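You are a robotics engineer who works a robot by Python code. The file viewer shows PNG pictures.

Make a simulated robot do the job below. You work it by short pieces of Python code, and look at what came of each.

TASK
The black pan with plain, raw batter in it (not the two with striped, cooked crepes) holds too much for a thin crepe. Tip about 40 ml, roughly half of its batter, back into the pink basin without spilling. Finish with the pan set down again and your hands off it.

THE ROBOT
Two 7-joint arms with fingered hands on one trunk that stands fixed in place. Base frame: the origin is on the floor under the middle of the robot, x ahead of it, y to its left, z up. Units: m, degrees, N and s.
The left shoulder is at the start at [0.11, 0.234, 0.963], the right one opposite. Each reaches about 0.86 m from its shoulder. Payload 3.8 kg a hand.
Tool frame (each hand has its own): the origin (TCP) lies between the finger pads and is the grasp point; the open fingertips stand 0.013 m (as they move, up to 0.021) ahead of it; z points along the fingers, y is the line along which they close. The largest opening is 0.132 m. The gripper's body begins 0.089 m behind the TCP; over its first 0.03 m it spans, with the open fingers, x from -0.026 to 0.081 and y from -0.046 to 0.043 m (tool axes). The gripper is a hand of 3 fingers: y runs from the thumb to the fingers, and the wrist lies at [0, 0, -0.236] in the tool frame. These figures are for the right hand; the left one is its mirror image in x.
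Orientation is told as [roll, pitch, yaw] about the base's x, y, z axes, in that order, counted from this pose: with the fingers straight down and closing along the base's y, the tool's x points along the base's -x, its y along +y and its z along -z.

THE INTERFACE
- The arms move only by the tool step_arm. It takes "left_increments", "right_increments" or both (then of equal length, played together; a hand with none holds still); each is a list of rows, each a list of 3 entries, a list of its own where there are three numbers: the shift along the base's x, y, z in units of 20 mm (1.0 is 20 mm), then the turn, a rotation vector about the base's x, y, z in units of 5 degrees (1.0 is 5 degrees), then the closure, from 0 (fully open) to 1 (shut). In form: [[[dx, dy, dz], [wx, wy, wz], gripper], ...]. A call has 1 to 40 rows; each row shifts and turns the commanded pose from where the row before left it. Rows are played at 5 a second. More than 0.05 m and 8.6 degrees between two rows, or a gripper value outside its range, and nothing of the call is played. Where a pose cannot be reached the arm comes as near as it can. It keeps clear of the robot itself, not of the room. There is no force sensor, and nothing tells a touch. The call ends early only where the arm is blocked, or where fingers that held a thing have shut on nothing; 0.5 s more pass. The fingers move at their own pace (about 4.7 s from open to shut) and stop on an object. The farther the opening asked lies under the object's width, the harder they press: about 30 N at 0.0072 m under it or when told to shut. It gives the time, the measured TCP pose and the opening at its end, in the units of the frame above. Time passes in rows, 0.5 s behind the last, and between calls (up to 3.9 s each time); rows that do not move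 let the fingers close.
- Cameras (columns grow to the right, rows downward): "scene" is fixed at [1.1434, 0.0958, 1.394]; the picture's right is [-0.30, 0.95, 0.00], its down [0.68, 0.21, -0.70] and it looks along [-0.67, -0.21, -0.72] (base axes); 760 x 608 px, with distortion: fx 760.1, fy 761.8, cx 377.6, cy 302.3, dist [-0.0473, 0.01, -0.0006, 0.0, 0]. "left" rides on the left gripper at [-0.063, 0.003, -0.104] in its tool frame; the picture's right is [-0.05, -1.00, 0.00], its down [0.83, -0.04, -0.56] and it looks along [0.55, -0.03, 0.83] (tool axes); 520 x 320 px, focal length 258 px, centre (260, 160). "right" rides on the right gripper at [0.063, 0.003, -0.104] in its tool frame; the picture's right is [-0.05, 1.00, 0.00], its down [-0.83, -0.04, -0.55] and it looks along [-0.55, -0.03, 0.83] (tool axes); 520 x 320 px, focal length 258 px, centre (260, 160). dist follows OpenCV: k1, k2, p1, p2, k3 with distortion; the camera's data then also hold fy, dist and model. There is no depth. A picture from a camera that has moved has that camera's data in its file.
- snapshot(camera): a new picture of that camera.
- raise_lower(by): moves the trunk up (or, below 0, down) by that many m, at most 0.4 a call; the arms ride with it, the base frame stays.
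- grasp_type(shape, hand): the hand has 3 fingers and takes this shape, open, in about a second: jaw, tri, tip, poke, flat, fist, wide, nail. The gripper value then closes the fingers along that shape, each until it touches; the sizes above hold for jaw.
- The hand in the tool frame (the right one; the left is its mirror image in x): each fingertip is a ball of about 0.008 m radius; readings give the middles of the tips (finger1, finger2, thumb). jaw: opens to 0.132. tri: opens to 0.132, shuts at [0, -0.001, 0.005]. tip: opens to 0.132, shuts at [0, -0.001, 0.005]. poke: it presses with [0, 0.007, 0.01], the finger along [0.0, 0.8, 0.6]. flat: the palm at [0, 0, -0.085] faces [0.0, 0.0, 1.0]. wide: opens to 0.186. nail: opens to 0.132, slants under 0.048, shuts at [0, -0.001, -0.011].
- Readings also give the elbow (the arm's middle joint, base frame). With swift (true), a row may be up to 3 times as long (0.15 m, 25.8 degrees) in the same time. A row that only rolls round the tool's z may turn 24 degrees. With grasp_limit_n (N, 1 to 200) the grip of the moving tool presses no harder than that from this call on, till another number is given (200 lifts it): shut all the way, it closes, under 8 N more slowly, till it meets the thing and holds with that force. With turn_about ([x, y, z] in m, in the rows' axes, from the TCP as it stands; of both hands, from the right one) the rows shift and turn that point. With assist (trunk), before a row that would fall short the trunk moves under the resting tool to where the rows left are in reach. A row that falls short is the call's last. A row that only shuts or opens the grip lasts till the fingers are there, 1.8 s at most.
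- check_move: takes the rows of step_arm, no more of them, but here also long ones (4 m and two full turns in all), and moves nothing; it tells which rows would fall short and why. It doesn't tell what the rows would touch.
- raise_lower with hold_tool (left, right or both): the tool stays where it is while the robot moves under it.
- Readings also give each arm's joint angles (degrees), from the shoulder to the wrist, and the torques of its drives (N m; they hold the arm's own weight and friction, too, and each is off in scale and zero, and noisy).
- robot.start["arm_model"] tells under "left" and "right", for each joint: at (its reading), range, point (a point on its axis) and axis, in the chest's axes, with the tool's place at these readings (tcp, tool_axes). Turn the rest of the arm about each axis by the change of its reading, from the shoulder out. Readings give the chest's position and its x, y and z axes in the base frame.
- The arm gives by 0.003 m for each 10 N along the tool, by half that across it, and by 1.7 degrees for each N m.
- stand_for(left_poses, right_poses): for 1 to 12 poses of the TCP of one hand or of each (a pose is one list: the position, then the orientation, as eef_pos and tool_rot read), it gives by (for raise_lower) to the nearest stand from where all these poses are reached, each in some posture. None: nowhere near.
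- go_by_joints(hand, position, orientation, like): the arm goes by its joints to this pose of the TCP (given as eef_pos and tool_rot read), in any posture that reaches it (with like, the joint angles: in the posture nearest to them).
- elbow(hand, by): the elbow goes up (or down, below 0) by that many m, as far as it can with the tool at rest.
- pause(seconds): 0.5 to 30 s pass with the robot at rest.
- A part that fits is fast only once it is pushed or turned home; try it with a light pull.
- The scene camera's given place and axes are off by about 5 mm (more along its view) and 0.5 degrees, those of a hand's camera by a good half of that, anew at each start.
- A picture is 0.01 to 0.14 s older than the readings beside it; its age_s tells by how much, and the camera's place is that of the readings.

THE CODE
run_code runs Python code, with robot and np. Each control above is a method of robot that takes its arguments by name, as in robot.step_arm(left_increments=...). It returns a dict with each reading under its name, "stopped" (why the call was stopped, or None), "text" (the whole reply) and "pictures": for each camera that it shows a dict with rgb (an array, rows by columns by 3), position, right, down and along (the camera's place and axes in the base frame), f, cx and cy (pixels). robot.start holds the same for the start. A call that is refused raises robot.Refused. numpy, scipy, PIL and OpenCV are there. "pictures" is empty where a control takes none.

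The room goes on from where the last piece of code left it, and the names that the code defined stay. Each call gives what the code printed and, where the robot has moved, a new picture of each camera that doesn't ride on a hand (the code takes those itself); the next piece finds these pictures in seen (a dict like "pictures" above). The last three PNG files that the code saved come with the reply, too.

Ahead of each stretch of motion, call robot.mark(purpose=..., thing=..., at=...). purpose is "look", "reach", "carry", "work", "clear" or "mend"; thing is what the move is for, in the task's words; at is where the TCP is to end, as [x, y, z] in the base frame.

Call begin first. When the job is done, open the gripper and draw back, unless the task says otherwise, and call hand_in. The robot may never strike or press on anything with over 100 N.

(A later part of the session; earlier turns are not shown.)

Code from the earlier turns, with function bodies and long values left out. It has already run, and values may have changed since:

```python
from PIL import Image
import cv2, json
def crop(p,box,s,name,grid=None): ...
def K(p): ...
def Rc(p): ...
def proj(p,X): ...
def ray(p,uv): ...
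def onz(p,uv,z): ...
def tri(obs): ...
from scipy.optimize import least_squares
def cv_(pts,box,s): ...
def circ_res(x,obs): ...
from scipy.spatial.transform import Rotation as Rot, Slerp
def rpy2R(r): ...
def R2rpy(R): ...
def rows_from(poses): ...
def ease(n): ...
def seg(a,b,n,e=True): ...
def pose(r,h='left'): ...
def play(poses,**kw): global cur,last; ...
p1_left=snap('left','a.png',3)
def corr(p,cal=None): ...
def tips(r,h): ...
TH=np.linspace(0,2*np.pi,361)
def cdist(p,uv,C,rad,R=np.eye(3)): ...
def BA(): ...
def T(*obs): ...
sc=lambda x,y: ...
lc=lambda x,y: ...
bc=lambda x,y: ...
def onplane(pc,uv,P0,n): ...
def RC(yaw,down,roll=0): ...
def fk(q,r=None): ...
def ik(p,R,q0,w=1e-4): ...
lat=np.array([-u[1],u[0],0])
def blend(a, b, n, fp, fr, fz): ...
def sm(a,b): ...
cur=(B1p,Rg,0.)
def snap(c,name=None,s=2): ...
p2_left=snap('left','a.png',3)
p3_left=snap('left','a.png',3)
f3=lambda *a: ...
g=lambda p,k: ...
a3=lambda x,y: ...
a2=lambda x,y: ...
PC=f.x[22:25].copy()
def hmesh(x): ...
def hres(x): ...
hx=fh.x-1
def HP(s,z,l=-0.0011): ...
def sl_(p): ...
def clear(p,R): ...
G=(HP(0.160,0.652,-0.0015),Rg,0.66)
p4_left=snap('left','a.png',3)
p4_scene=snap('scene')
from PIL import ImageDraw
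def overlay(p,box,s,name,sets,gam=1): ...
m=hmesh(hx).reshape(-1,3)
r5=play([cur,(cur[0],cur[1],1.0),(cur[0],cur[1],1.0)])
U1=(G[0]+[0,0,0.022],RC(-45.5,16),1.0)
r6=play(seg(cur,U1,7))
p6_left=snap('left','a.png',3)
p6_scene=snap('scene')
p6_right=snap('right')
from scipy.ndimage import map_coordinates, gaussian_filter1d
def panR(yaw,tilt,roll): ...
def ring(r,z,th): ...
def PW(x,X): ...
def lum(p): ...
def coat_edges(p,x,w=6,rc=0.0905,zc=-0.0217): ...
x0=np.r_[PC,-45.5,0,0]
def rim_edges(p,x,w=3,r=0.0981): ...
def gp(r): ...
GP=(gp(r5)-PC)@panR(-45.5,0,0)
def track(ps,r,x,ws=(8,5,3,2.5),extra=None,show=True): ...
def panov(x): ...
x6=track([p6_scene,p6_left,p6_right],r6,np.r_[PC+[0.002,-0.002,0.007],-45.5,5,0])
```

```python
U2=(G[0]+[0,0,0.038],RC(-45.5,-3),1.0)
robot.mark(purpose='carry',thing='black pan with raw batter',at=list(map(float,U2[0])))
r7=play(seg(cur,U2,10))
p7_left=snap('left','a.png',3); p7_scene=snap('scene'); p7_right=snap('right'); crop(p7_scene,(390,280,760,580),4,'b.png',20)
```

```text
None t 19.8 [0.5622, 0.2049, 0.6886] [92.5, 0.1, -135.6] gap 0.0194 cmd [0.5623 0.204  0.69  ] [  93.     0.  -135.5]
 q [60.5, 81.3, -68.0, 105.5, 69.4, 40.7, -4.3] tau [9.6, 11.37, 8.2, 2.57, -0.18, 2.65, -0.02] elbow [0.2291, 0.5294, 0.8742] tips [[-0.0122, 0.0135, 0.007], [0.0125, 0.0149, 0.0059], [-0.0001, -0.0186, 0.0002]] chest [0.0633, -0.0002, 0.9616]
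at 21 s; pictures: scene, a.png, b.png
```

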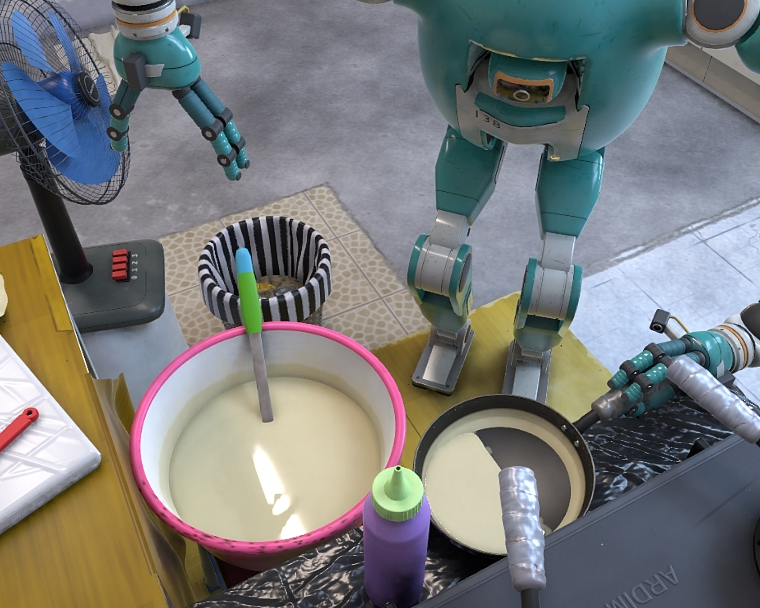

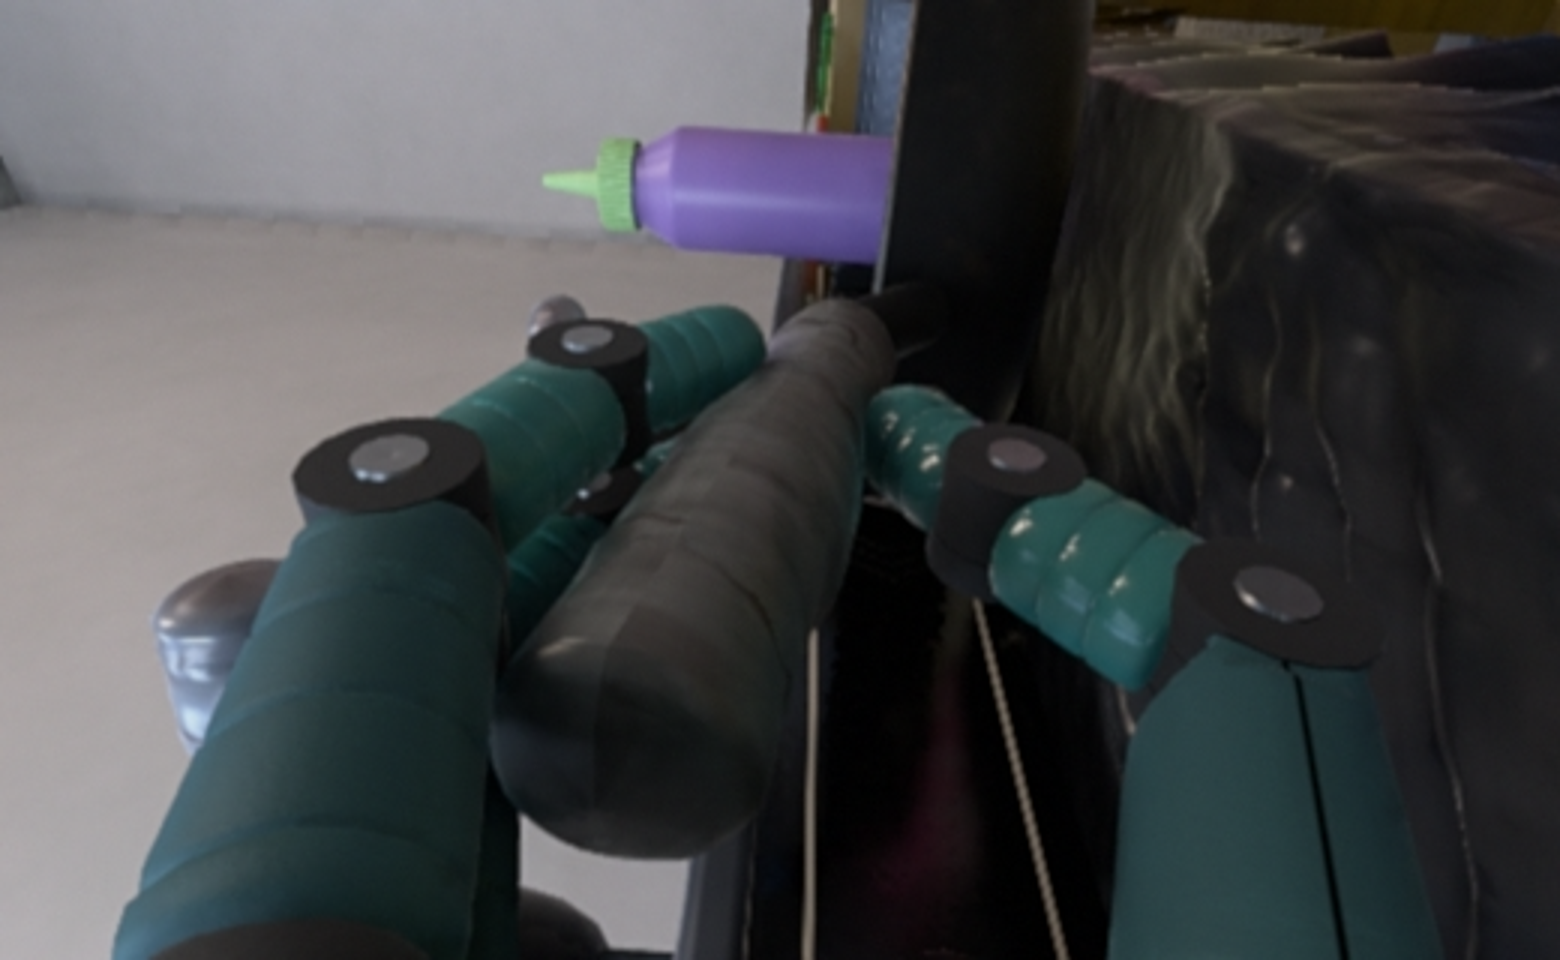

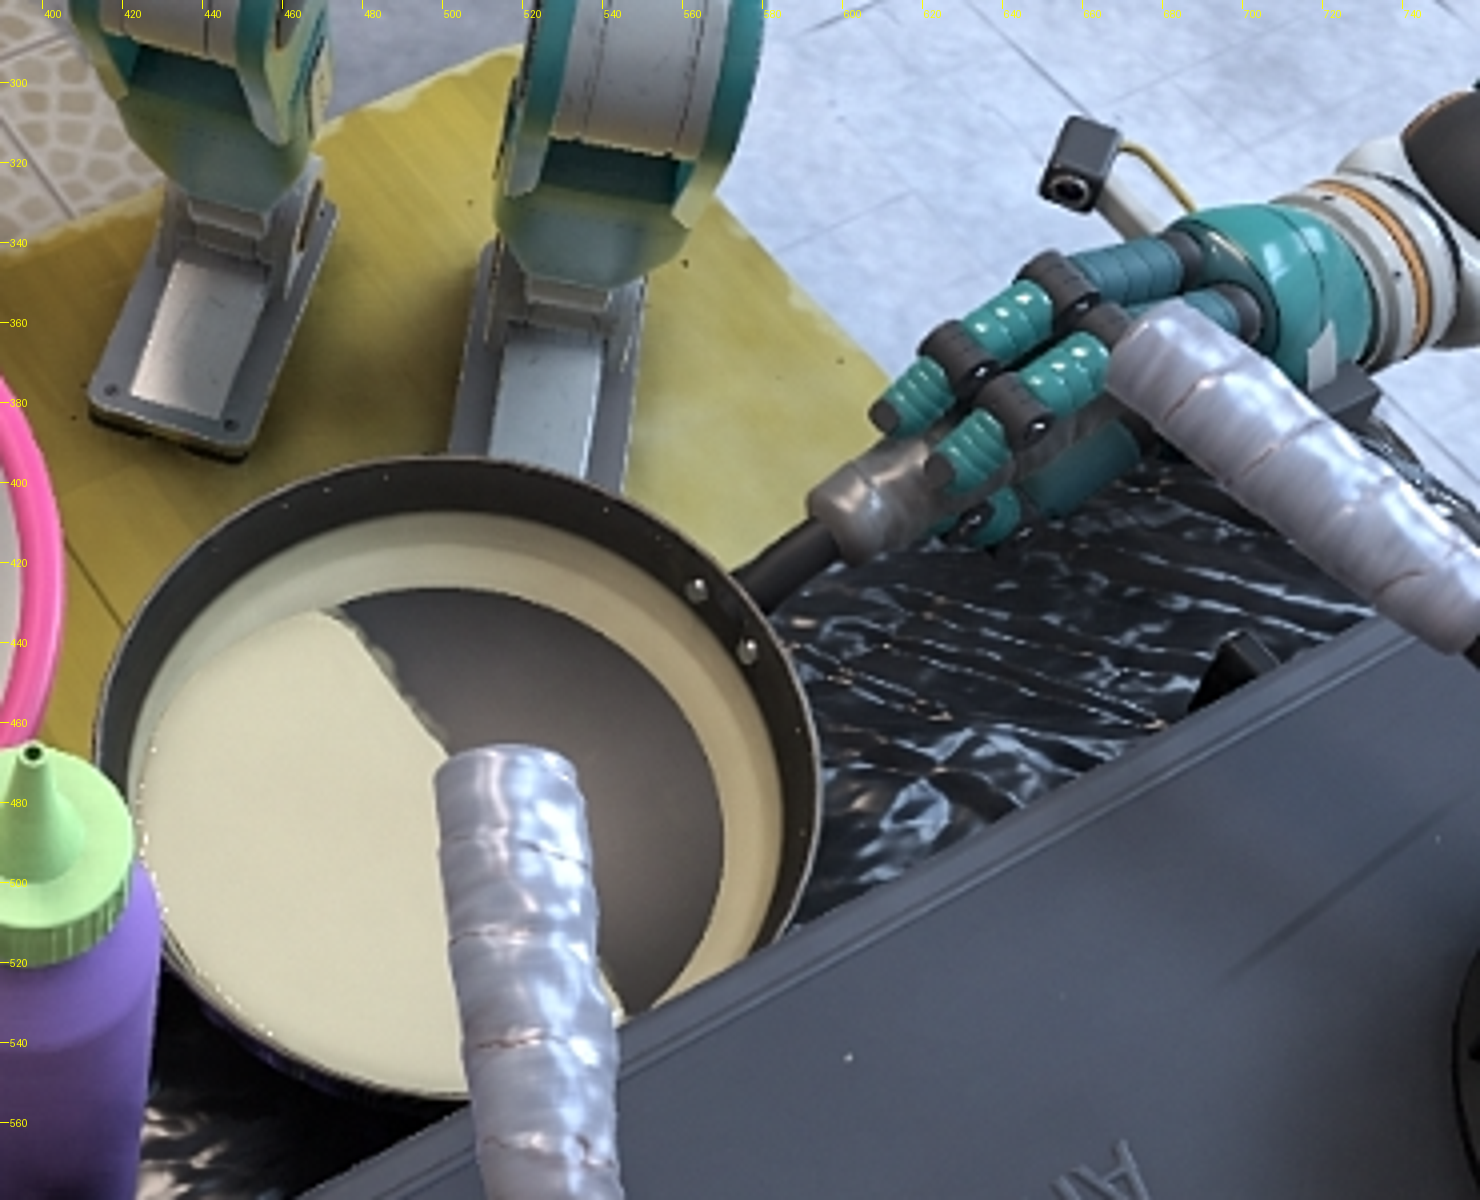

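```python
x7=track([p7_scene,p7_left,p7_right],r7,np.r_[PC+[0.0,-0.0,0.014],-45.5,10,0])
overlay(p7_scene,(390,330,700,600),4,'a.png',panov(x7)); overlay(p7_left,(160,0,420,320),3,'b.png',panov(x7)+[(PW(x7,(m-PC)@panR(-45.5,0,0)),'yellow')],0.6)
p,R=pose(r7); HE=(hmesh(hx)[-1].mean(0)-PC)@panR(-45.5,0,0); print('handle end in tool',((PW(x7,HE)-p)@R).round(4))
rr=robot.snapshot(camera='left'); print(rr['text'])
```

```text
pan [0.6772 0.0917 0.6591] [-45.06   6.72  -0.52] med res 0.5 [(64, 93), (0, 38), (3, 26)] grip pt [-0.1601 -0.0015  0.0088]
 tool pitch rel. pan -9.22 lowest 0.612
handle end in tool [[-0.0001  0.0164 -0.0599]]
taken
at 21 s; pictures: a.png, b.png
```

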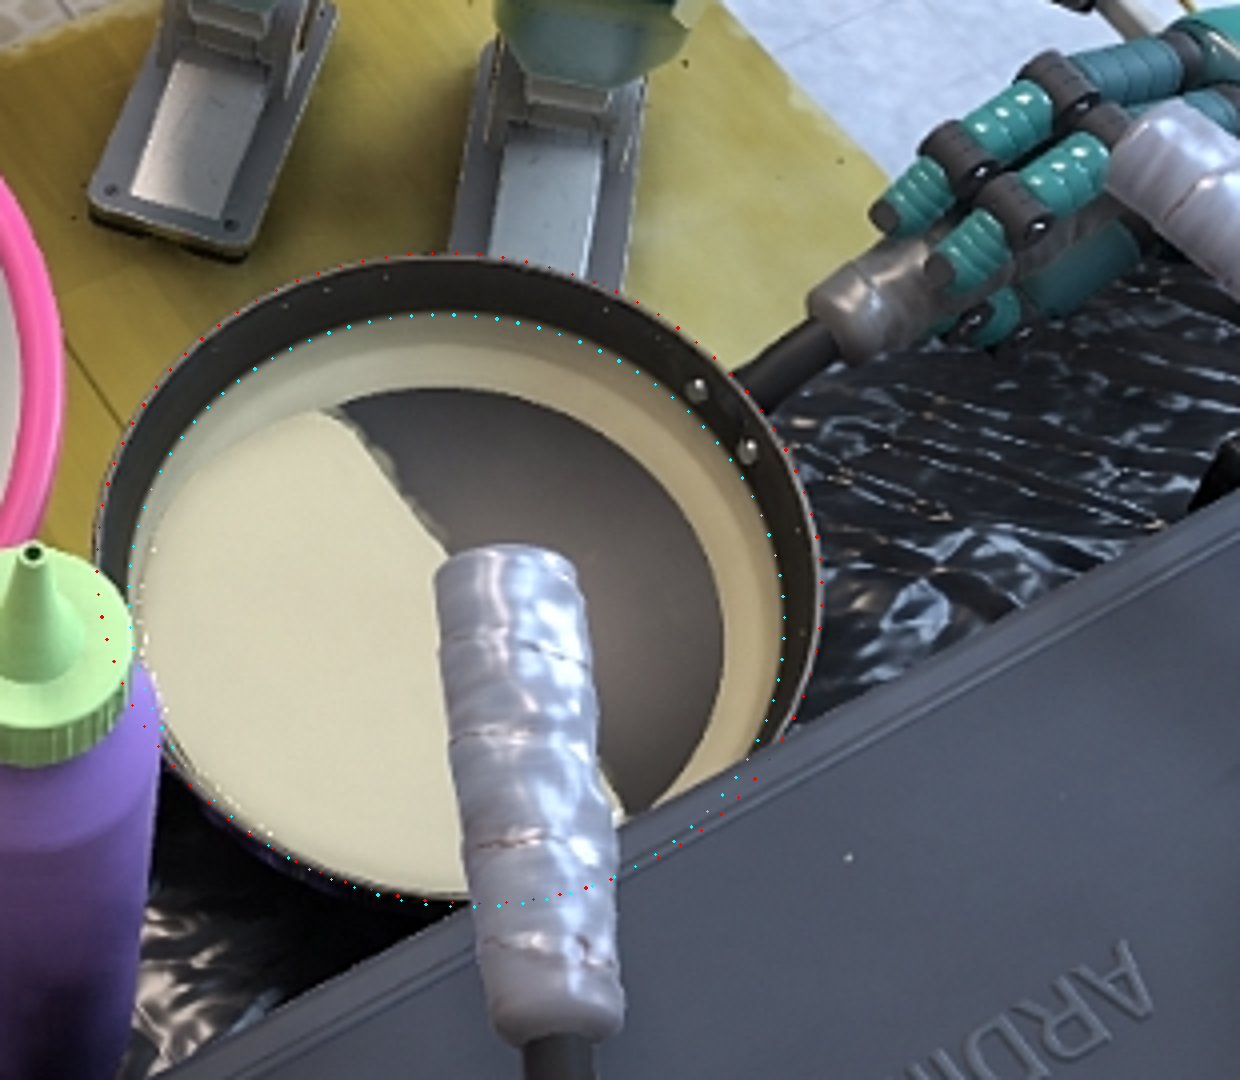

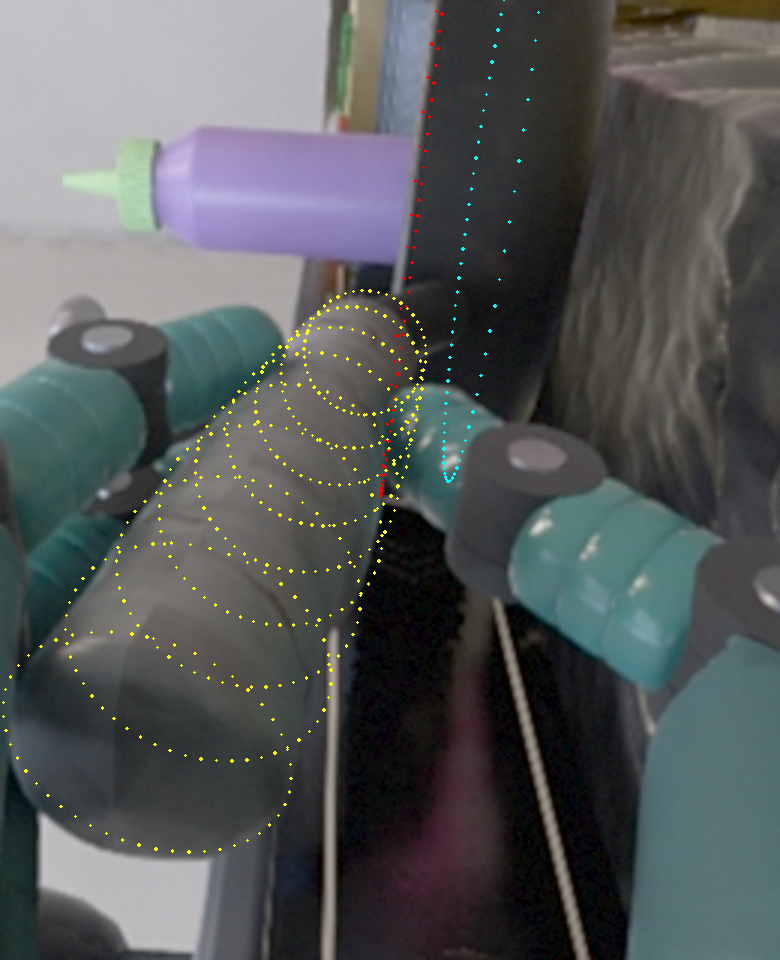

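```python
def rect(p,x,z,name=None,n=1000,half=0.11,gam=1):
    a=np.linspace(-half,half,n); X,Y=np.meshgrid(a,-a); q=proj(corr(p),PW(x,np.c_[X.ravel(),Y.ravel(),np.full(n*n,z)])).reshape(n,n,2).astype(np.float32)
    im=Image.fromarray(cv2.remap(g(p,gam)['rgb'],q[...,0],q[...,1],cv2.INTER_CUBIC)); d=ImageDraw.Draw(im)
    for v in range(-100,101,10):
        k=(v/1000+half)/(2*half)*n; d.line([(k,n/2-4),(k,n/2+4)],fill='red'); d.line([(n/2-4,k),(n/2+4,k)],fill='red')
        if v%20==0: d.text((k-6,n/2+6),str(v),fill='red')
    if name: im.save(name)
rect(p7_scene,x7,-0.036,'a.png'); rect(p6_scene,x6,-0.036,'b.png')
crop(g(p7_scene,2.0),(405,385,605,565),7,'c.png',10)
fl=cv_([(345,405),(400,390),(460,387),(540,402),(610,437),(670,490),(710,560),(724,640),(713,715),(685,772),(655,803)],(390,330),4)
Rp=panR(*x7[3:])
ff=least_squares(lambda y:cdist(corr(p7_scene),fl,x7[:3]+y[0]*Rp[:,2],y[1],Rp),[-0.036,0.07]); print(ff.x,ff.fun.round(1))
```

```text
[-0.03824682  0.0759759 ] [ 0.6  0.3  0.1 -0.2 -0.2 -0.5 -0.3  0.2 -0.  -0.3  0.4]
at 21 s; pictures: a.png, b.png, c.png
```

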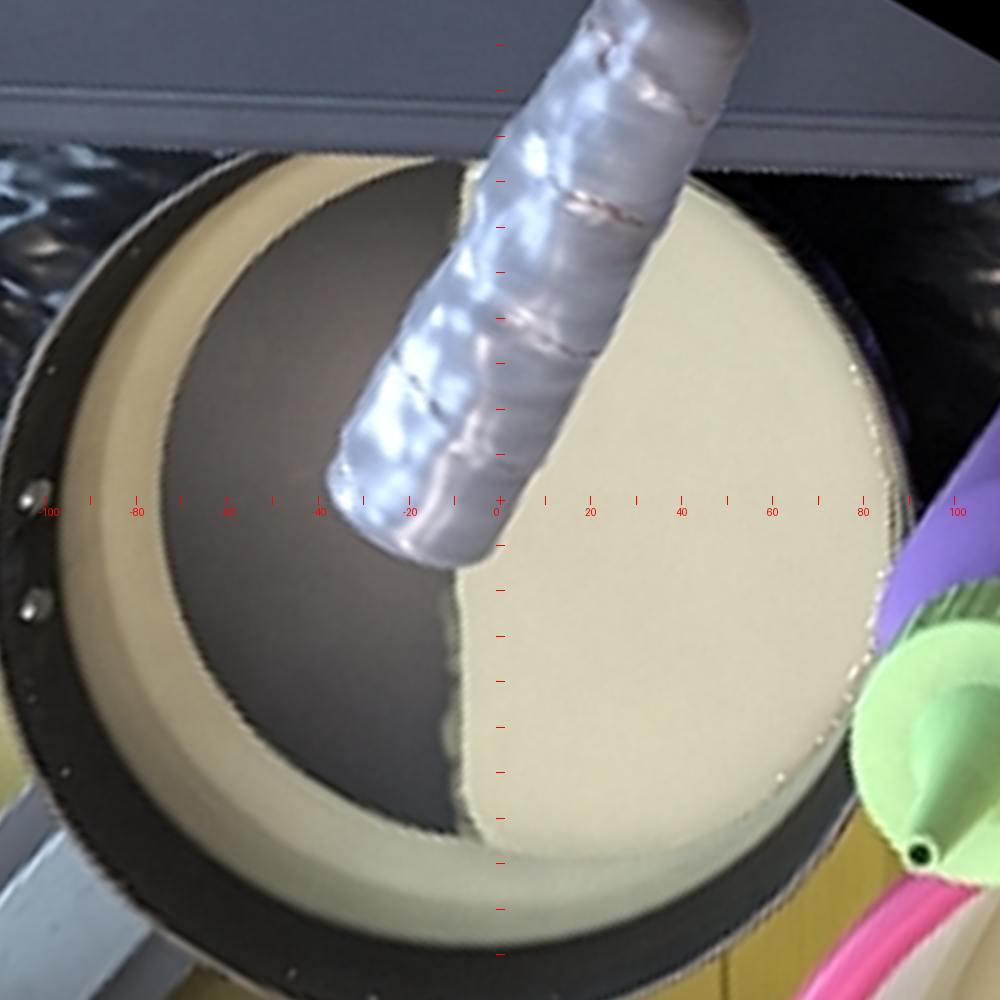

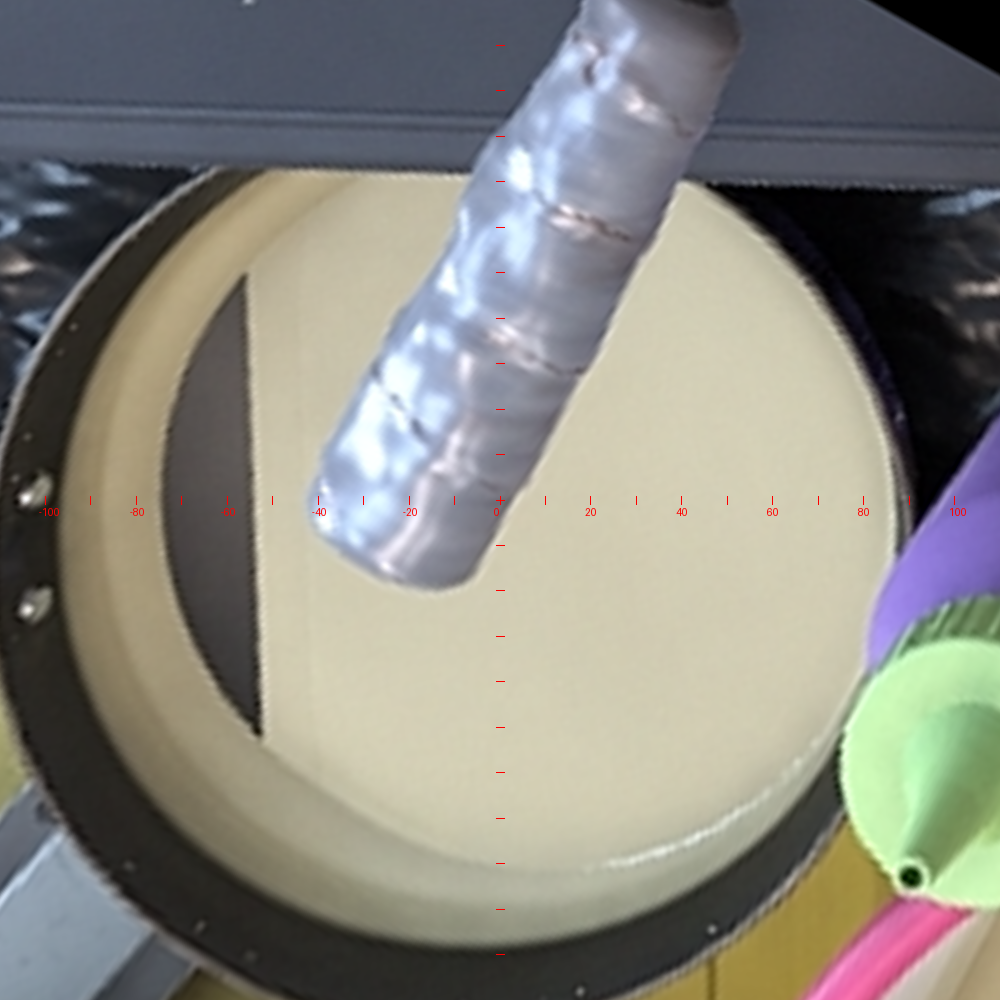

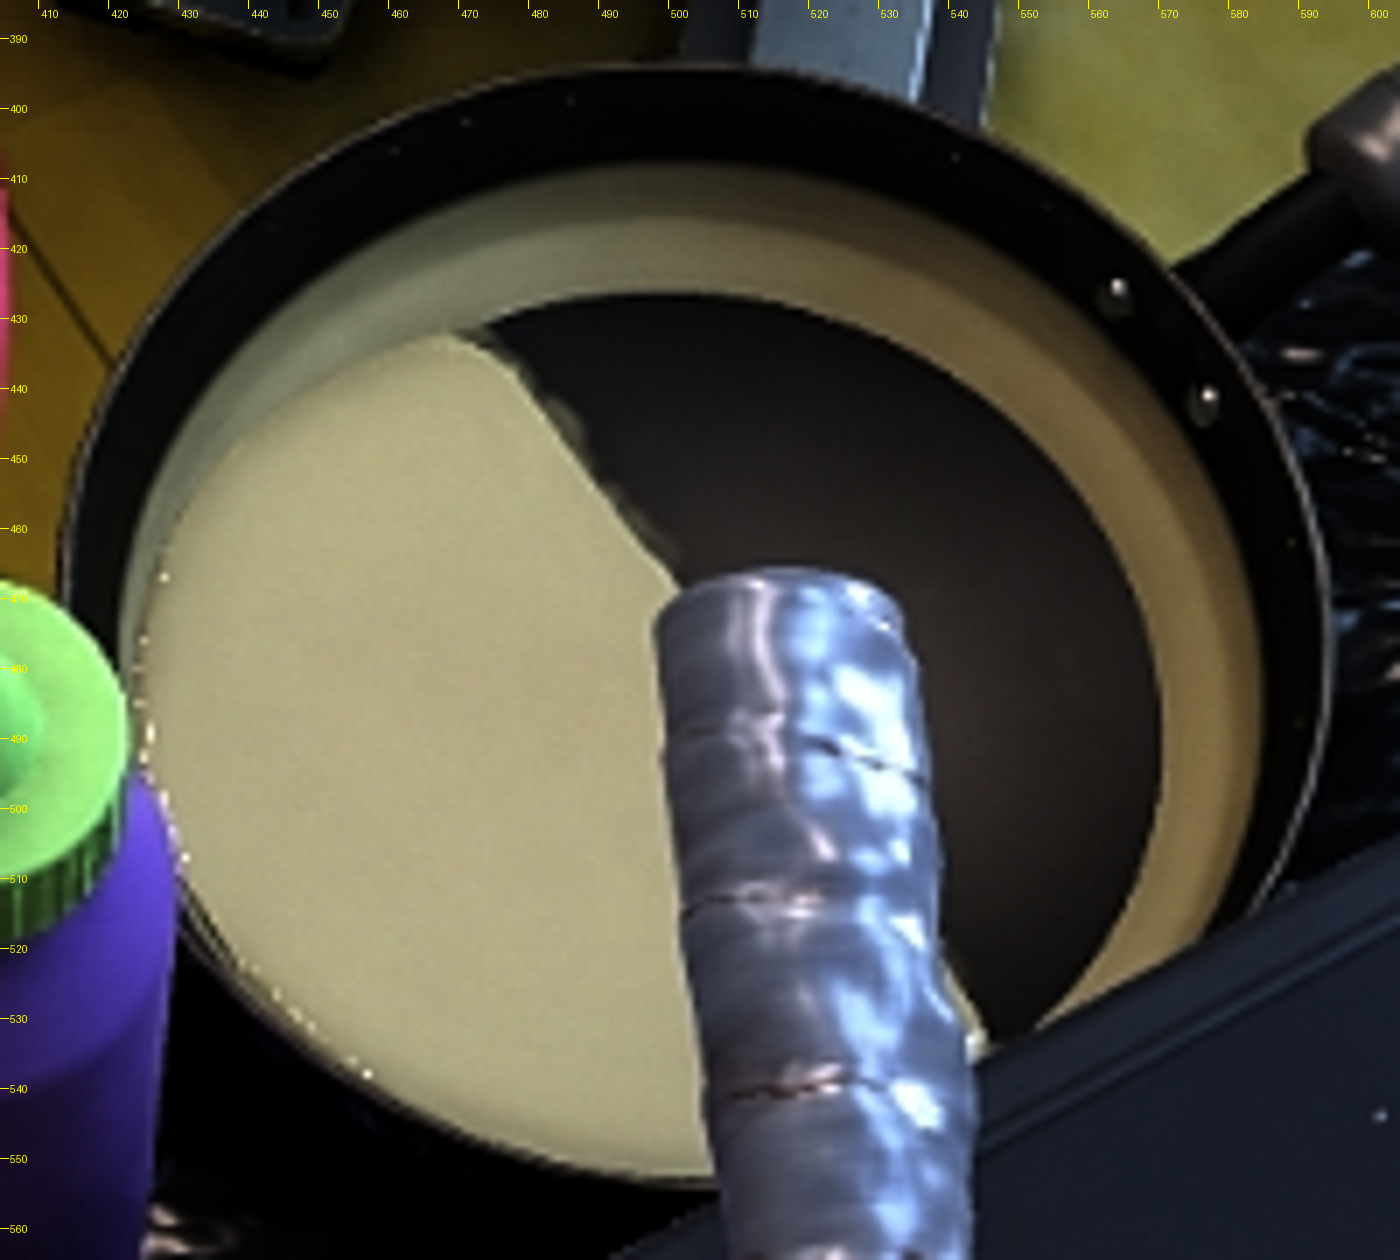

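```python
PROF=np.array([(0.076,-0.037),(0.0865,-0.029),(0.0905,-0.0217),(0.096,0.0)])
def vol(tilt,h0,prof=None):
    # plane z = h0 + x tan(tilt) in pan frame
    prof=PROF if prof is None else prof
    z=np.linspace(prof[0,1],prof[-1,1],400); r=np.interp(z,prof[:,1],prof[:,0]); xe=np.clip((z-h0)/np.tan(np.radians(tilt)),-r,r)
    A=r*r*np.arccos(xe/r)-xe*np.sqrt(r*r-xe*xe); return np.trapezoid(A,z)*1e6
def cap(t,prof=None):
    prof=PROF if prof is None else prof
    return vol(t,prof[-1,1]-prof[-1,0]*np.tan(np.radians(t)),prof)
print([(t,round(cap(t),1)) for t in range(18,52,2)])
R7=panR(*x7[3:]); Tp=(cur[0]-x7[:3])@R7; TR=R7.T@cur[1]; LIP=np.array([0.097,0,0])
def tool_for(st):
    R=panR(*st[3:6]); c=np.array(st[:3])-R@LIP; return (c+R@Tp,R@TR,1.0)
def pan_for(st):
    R=panR(*st[3:6]); return np.r_[np.array(st[:3])-R@LIP,st[3:6]]
st7=np.r_[PW(x7,LIP)[0],x7[3:]]; print(st7)
st8=np.array([0.655,-0.19,0.635,-55,18,0])
def carry(a,b,n):
    out=[]
    for t in np.linspace(0,1,n+1):
        s=sm(0,1)(t); st=a+(b-a)*s
        st[:2]+=-lat[:2]*0.015*np.sin(np.pi*s)
        st[2]=a[2]+(0.668-a[2])*sm(0,0.3)(t)+(b[2]-0.668)*sm(0.55,1)(t)
        st[4]=a[4]+(b[4]-a[4])*sm(0.5,1)(t); out.append(st)
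    return out
sts=carry(st7,st8,24)
BC=np.array([0.658,-0.2016,0.5934]); BR=BC+ring(0.165,0,TH[::3])
shell=np.vstack([ring(r,z,TH[::4]) for r,z in [(0.098,0),(0.095,-0.015),(0.089,-0.03),(0.078,-0.04),(0.06,-0.04),(0.04,-0.04),(0.02,-0.04)]])
def clr(st):
    X=PW(pan_for(st),shell); return np.round([np.linalg.norm(X[:,None]-BR[None],axis=2).min()-0.006,np.linalg.norm(X[:,:2]-[0.811,0.007],axis=1).min()-0.032,X[:,2].min()],3)
for st in sts[::2]: print(st.round(3),clr(st),tool_for(st)[0].round(3))
more=[np.array([0.655,-0.19,0.61,-55,t,0]) for t in (25,32,39,46,53,60)]
print(robot.check_move(left_increments=rows_from([tool_for(s) for s in sts+more]))['text'])
```

```text
[(18, np.float64(226.3)), (20, np.float64(190.5)), (22, np.float64(161.7)), (24, np.float64(138.1)), (26, np.float64(118.6)), (28, np.float64(102.3)), (30, np.float64(88.5)), (32, np.float64(76.7)), (34, np.float64(66.6)), (36, np.float64(57.8)), (38, np.float64(50.1)), (40, np.float64(43.3)), (42, np.float64(37.4)), (44, np.float64(32.2)), (46, np.float64(27.5)), (48, np.float64(23.4)), (50, np.float64(19.7))]
[  0.74524909   0.02349454   0.64771524 -45.06497336   6.72061362  -0.52248438]
[  0.745   0.023   0.648 -45.065   6.721  -0.522] [0.046 0.029 0.61 ] [0.562 0.204 0.69 ]
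[  0.743   0.019   0.652 -45.26    6.721  -0.512] [0.044 0.029 0.614] [0.56  0.2   0.694]
[  0.736   0.005   0.66  -45.801   6.721  -0.484] [0.042 0.028 0.622] [0.555 0.188 0.702]
[  0.726  -0.015   0.666 -46.617   6.721  -0.441] [0.036 0.029 0.629] [0.548 0.171 0.709]
[  0.714  -0.04    0.668 -47.641   6.721  -0.387] [0.032 0.034 0.63 ] [0.539 0.149 0.71 ]
[  0.701  -0.067   0.668 -48.802   6.721  -0.326] [0.031 0.043 0.63 ] [0.531 0.126 0.71 ]
[  0.689  -0.094   0.668 -50.032   6.721  -0.261] [0.032 0.056 0.63 ] [0.523 0.102 0.71 ]
[  0.679  -0.119   0.667 -51.263   7.556  -0.197] [0.034 0.069 0.63 ] [0.517 0.079 0.714]
[  0.671  -0.142   0.662 -52.424   9.645  -0.135] [0.035 0.082 0.626] [0.514 0.058 0.718]
[  0.664  -0.162   0.654 -53.448  12.36   -0.082] [0.034 0.094 0.619] [0.512 0.039 0.722]
[  0.659  -0.177   0.645 -54.264  15.076  -0.039] [0.034 0.103 0.612] [0.513 0.024 0.724]
[  0.656  -0.186   0.638 -54.805  17.164  -0.01 ] [0.034 0.109 0.605] [0.513 0.013 0.726]
[  0.655  -0.19    0.635 -55.     18.      0.   ] [0.034 0.112 0.603] [0.513 0.009 0.727]
every row is in reach
left fingertips at the last pose, as now bent (base frame): [[0.583, -0.111, 0.845], [0.604, -0.099, 0.846], [0.577, -0.082, 0.828]]
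at 21 s; pictures: scene
```

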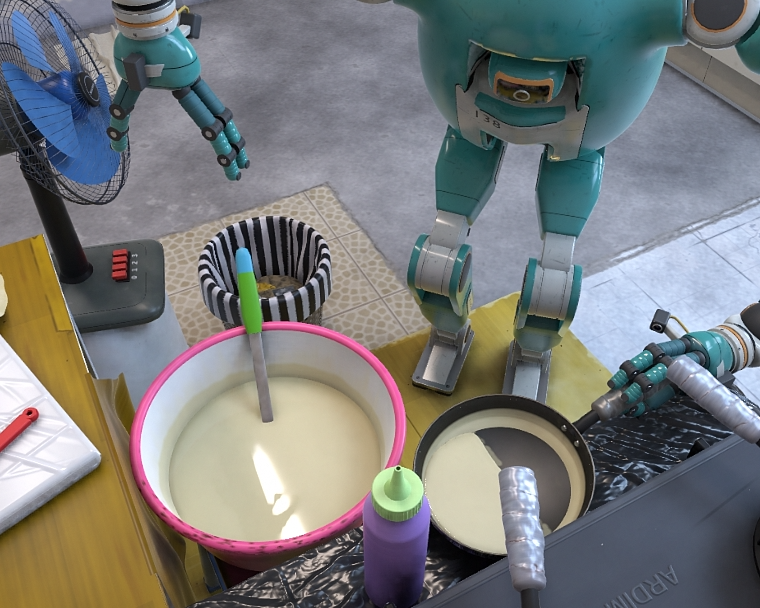

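```python
path=[tool_for(s) for s in sts]; print(np.abs(path[0][0]-cur[0]).max())
robot.mark(purpose='carry',thing='black pan with raw batter',at=list(map(float,path[-1][0])))
r8=play(path); stc=st8
p8_scene=snap('scene'); p8_right=snap('right','c.png',3); p8_left=snap('left','a.png',2)
x8=track([p8_scene,p8_left,p8_right],r8,pan_for(st8)); print(pan_for(st8))
overlay(p8_scene,(240,270,520,530),5,'b.png',panov(x8))
```

```text
2.7755575615628914e-17
None t 27.0 [0.5137, 0.008, 0.7262] [81.9, 0.3, -145.4] gap 0.0191 cmd [0.5134 0.0085 0.7267] [  81.7    0.4 -145.6]
 q [79.5, 69.2, -75.2, 125.4, 133.2, 25.3, -69.5] tau [11.98, 7.28, 8.14, 3.69, -0.93, 0.97, -0.02] elbow [0.3041, 0.4742, 0.8595] tips [[-0.0119, 0.0119, 0.0047], [0.0127, 0.0142, 0.0048], [-0.0002, -0.0198, 0.003]] chest [0.0633, -0.0003, 0.9617]
pan [ 0.6032 -0.1166  0.6639] [-54.96  17.33   0.87] med res 0.69 [(51, 113), (0, 43), (53, 78)] grip pt [-0.1606 -0.0015  0.0111]
 tool pitch rel. pan -9.23 lowest 0.6042
[  0.60208615  -0.11443119   0.66497465 -55.          18.           0.        ]
at 27 s; pictures: scene, c.png, a.png, b.png
```

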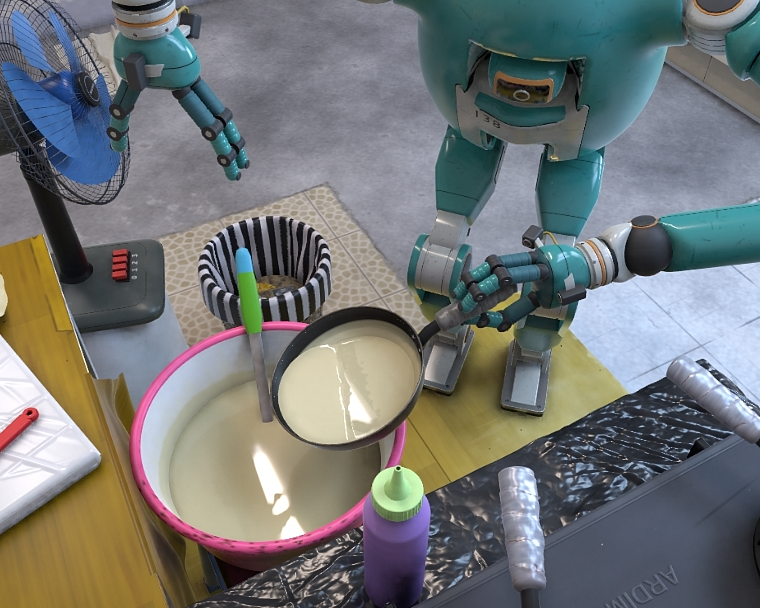

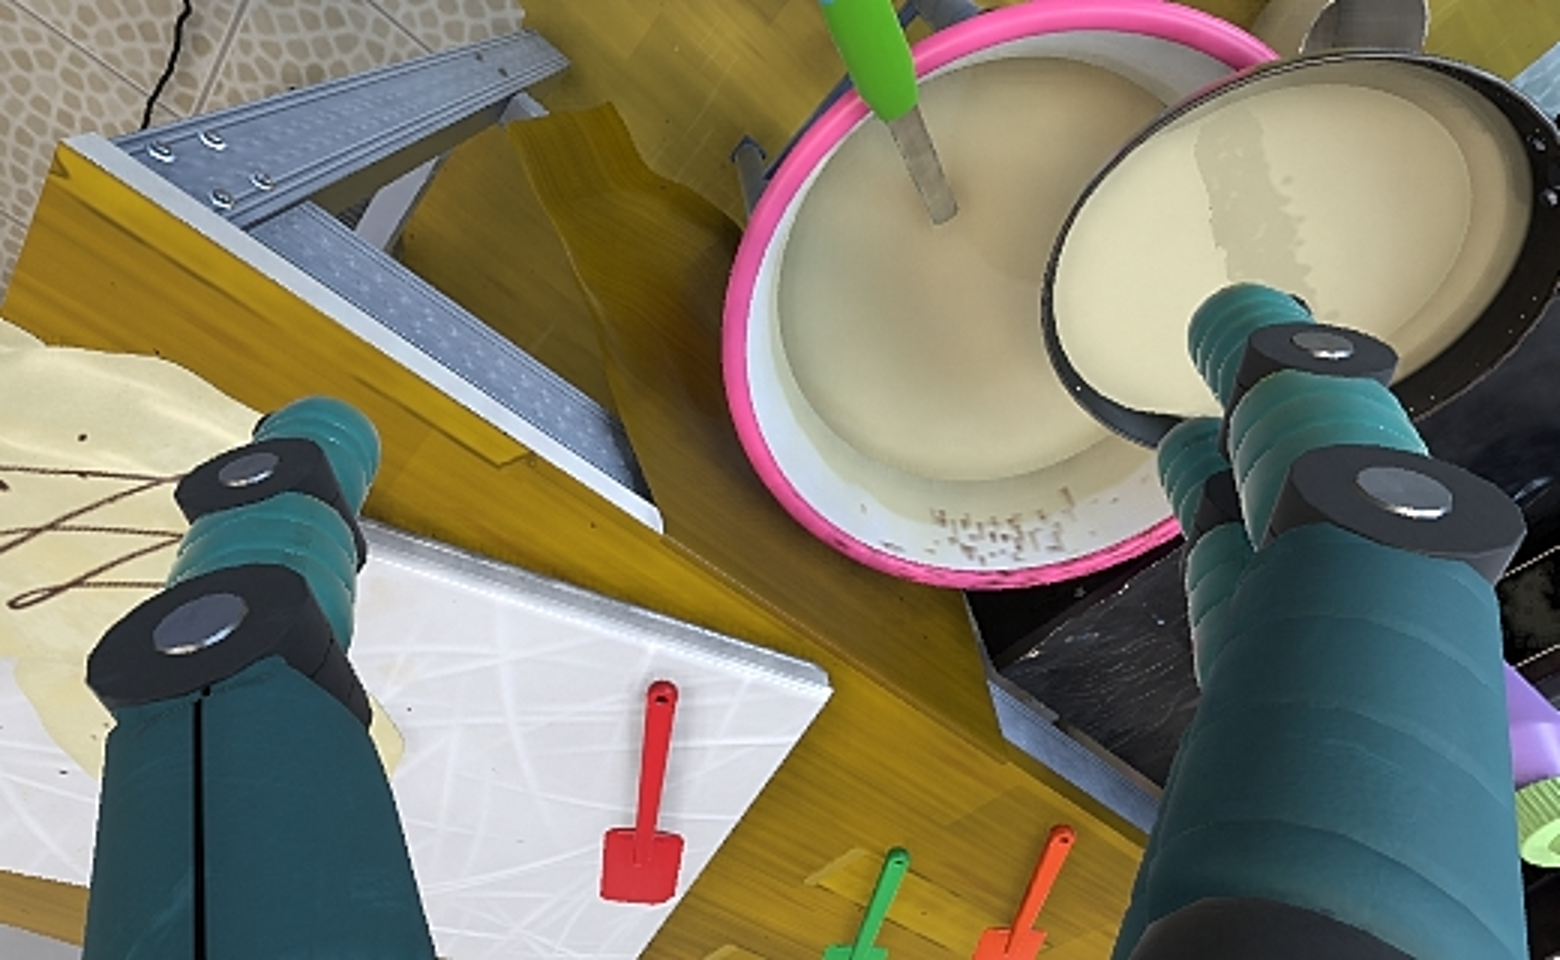

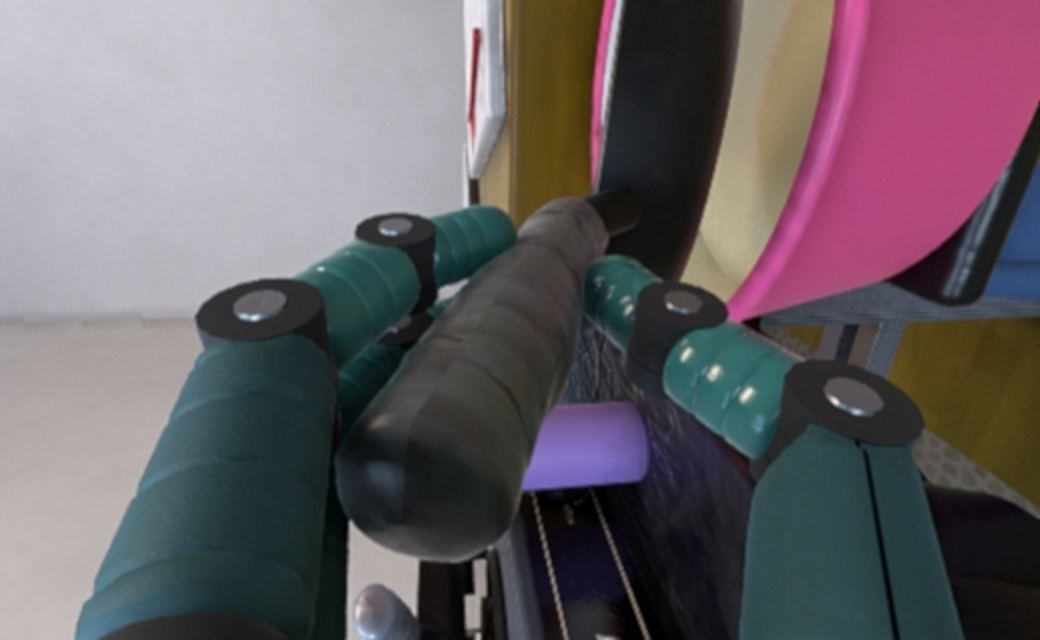

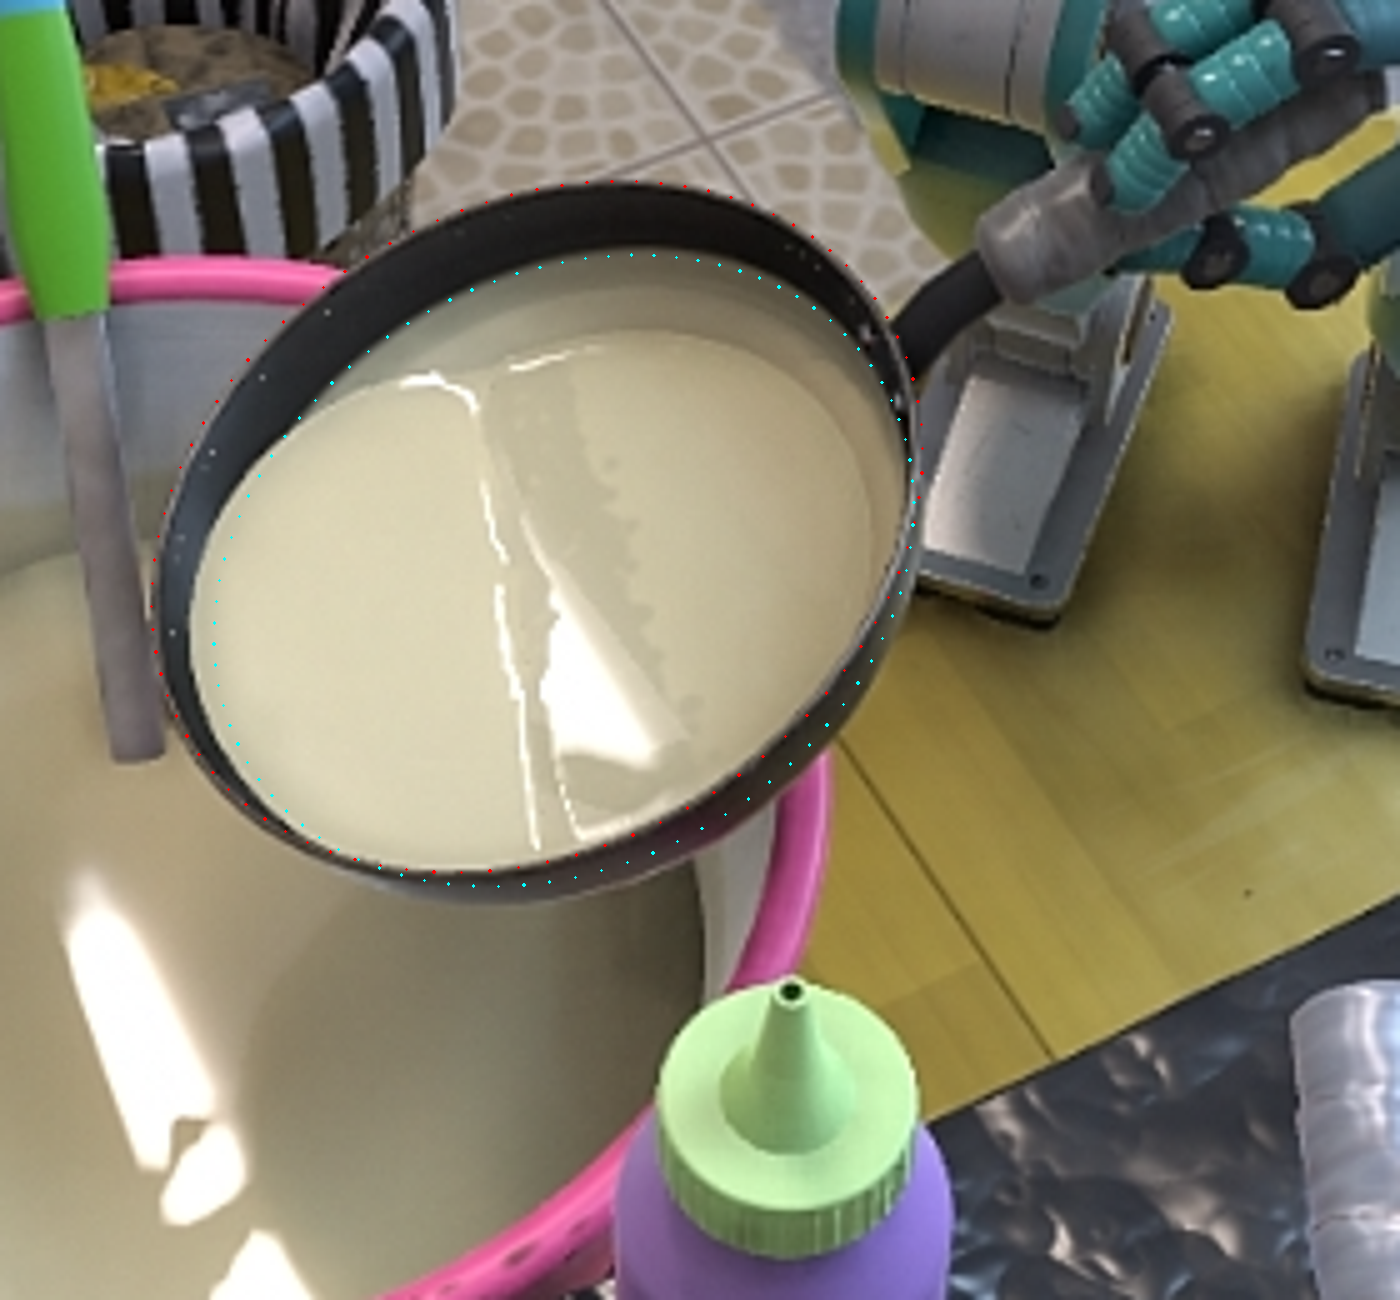

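```python
q_scene=snap('scene'); q_right=snap('right')
crop(q_scene,(260,295,440,460),8,'a.png',10); crop(q_right,(335,5,520,160),8,'b.png',10)
Xb=lambda *a: cv_(a,(240,270),5)
R8=panR(*x8[3:])
fl8=Xb((560,338),(640,329),(720,340),(790,375),(840,430),(868,500),(872,560))
flr=f3((1330,83),(1400,97),(1445,135),(1470,190),(1462,250),(1425,305))
ff=least_squares(lambda y:np.r_[cdist(corr(p8_scene),fl8,x8[:3]+y[0]*R8[:,2],y[1],R8),cdist(corr(p8_right),flr,x8[:3]+y[0]*R8[:,2],y[1],R8)],[-0.036,0.07]); print(ff.x,ff.fun.round(1))
def hit(p,uv,x,prof=None):
    prof=PROF if prof is None else prof
    pc=corr(p); R=panR(*x[3:]); o=(pc['position']-x[:3])@R; out=[]
    for v in ray(pc,uv)@R:
        z=np.linspace(0,prof[0,1],2000); P=o+v*((z-o[2])/v[2])[:,None]; k=np.nonzero(np.hypot(P[:,0],P[:,1])>np.interp(z,prof[:,1],prof[:,0]))[0]
        out.append(P[k[0] if len(k) else -1])
    return np.array(out)
def level(p,uv,x):
    P=hit(p,uv,x); z=PW(x,P)[:,2]; n=panR(*x[3:])[2,2]; t=np.degrees(np.arccos(n))
    for a,b in zip(P,z): print('  ',a.round(4),b.round(4),round(vol(t,(b-x[2])/n),1))
level(p8_scene,Xb((190,630),(200,550),(235,480),(300,420),(200,720),(240,790),(487,500),(503,620),(522,730),(535,830)),x8)
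level(p8_right,f3((1197,170),(1212,225),(1228,275),(1110,402),(1160,415)),x8)
```

```text
[-0.03610132  0.07716208] [-0.2 -0.1 -0.1  0.1  0.6  0.6  0.5 -1.1 -0.8  0.8  0.1 -0.5  0.1]
   [ 0.0911 -0.0183 -0.012 ] 0.625 92.0
   [ 0.0833 -0.0409 -0.0126] 0.6265 108.6
   [ 0.0702 -0.0596 -0.0154] 0.6274 119.9
   [ 0.0507 -0.0747 -0.0221] 0.6266 110.5
   [ 0.0935  0.0125 -0.0067] 0.6298 152.1
   [0.087  0.0415 0.    ] 0.6386 301.8
   [ 0.0137 -0.0367 -0.037 ] 0.624 81.2
   [ 0.02    0.0002 -0.037 ] 0.6226 68.0
   [ 0.0246  0.0329 -0.037 ] 0.6217 60.1
   [ 0.0295  0.061  -0.037 ] 0.6207 51.3
   [ 0.0085 -0.0571 -0.037 ] 0.6252 94.3
   [ 0.0122 -0.0286 -0.037 ] 0.6245 86.9
   [ 0.015  -0.0001 -0.037 ] 0.6241 82.6
   [ 0.0871  0.0299 -0.0154] 0.6237 78.4
   [ 0.0704  0.0556 -0.0232] 0.6216 59.3
at 27 s; pictures: a.png, b.png
```

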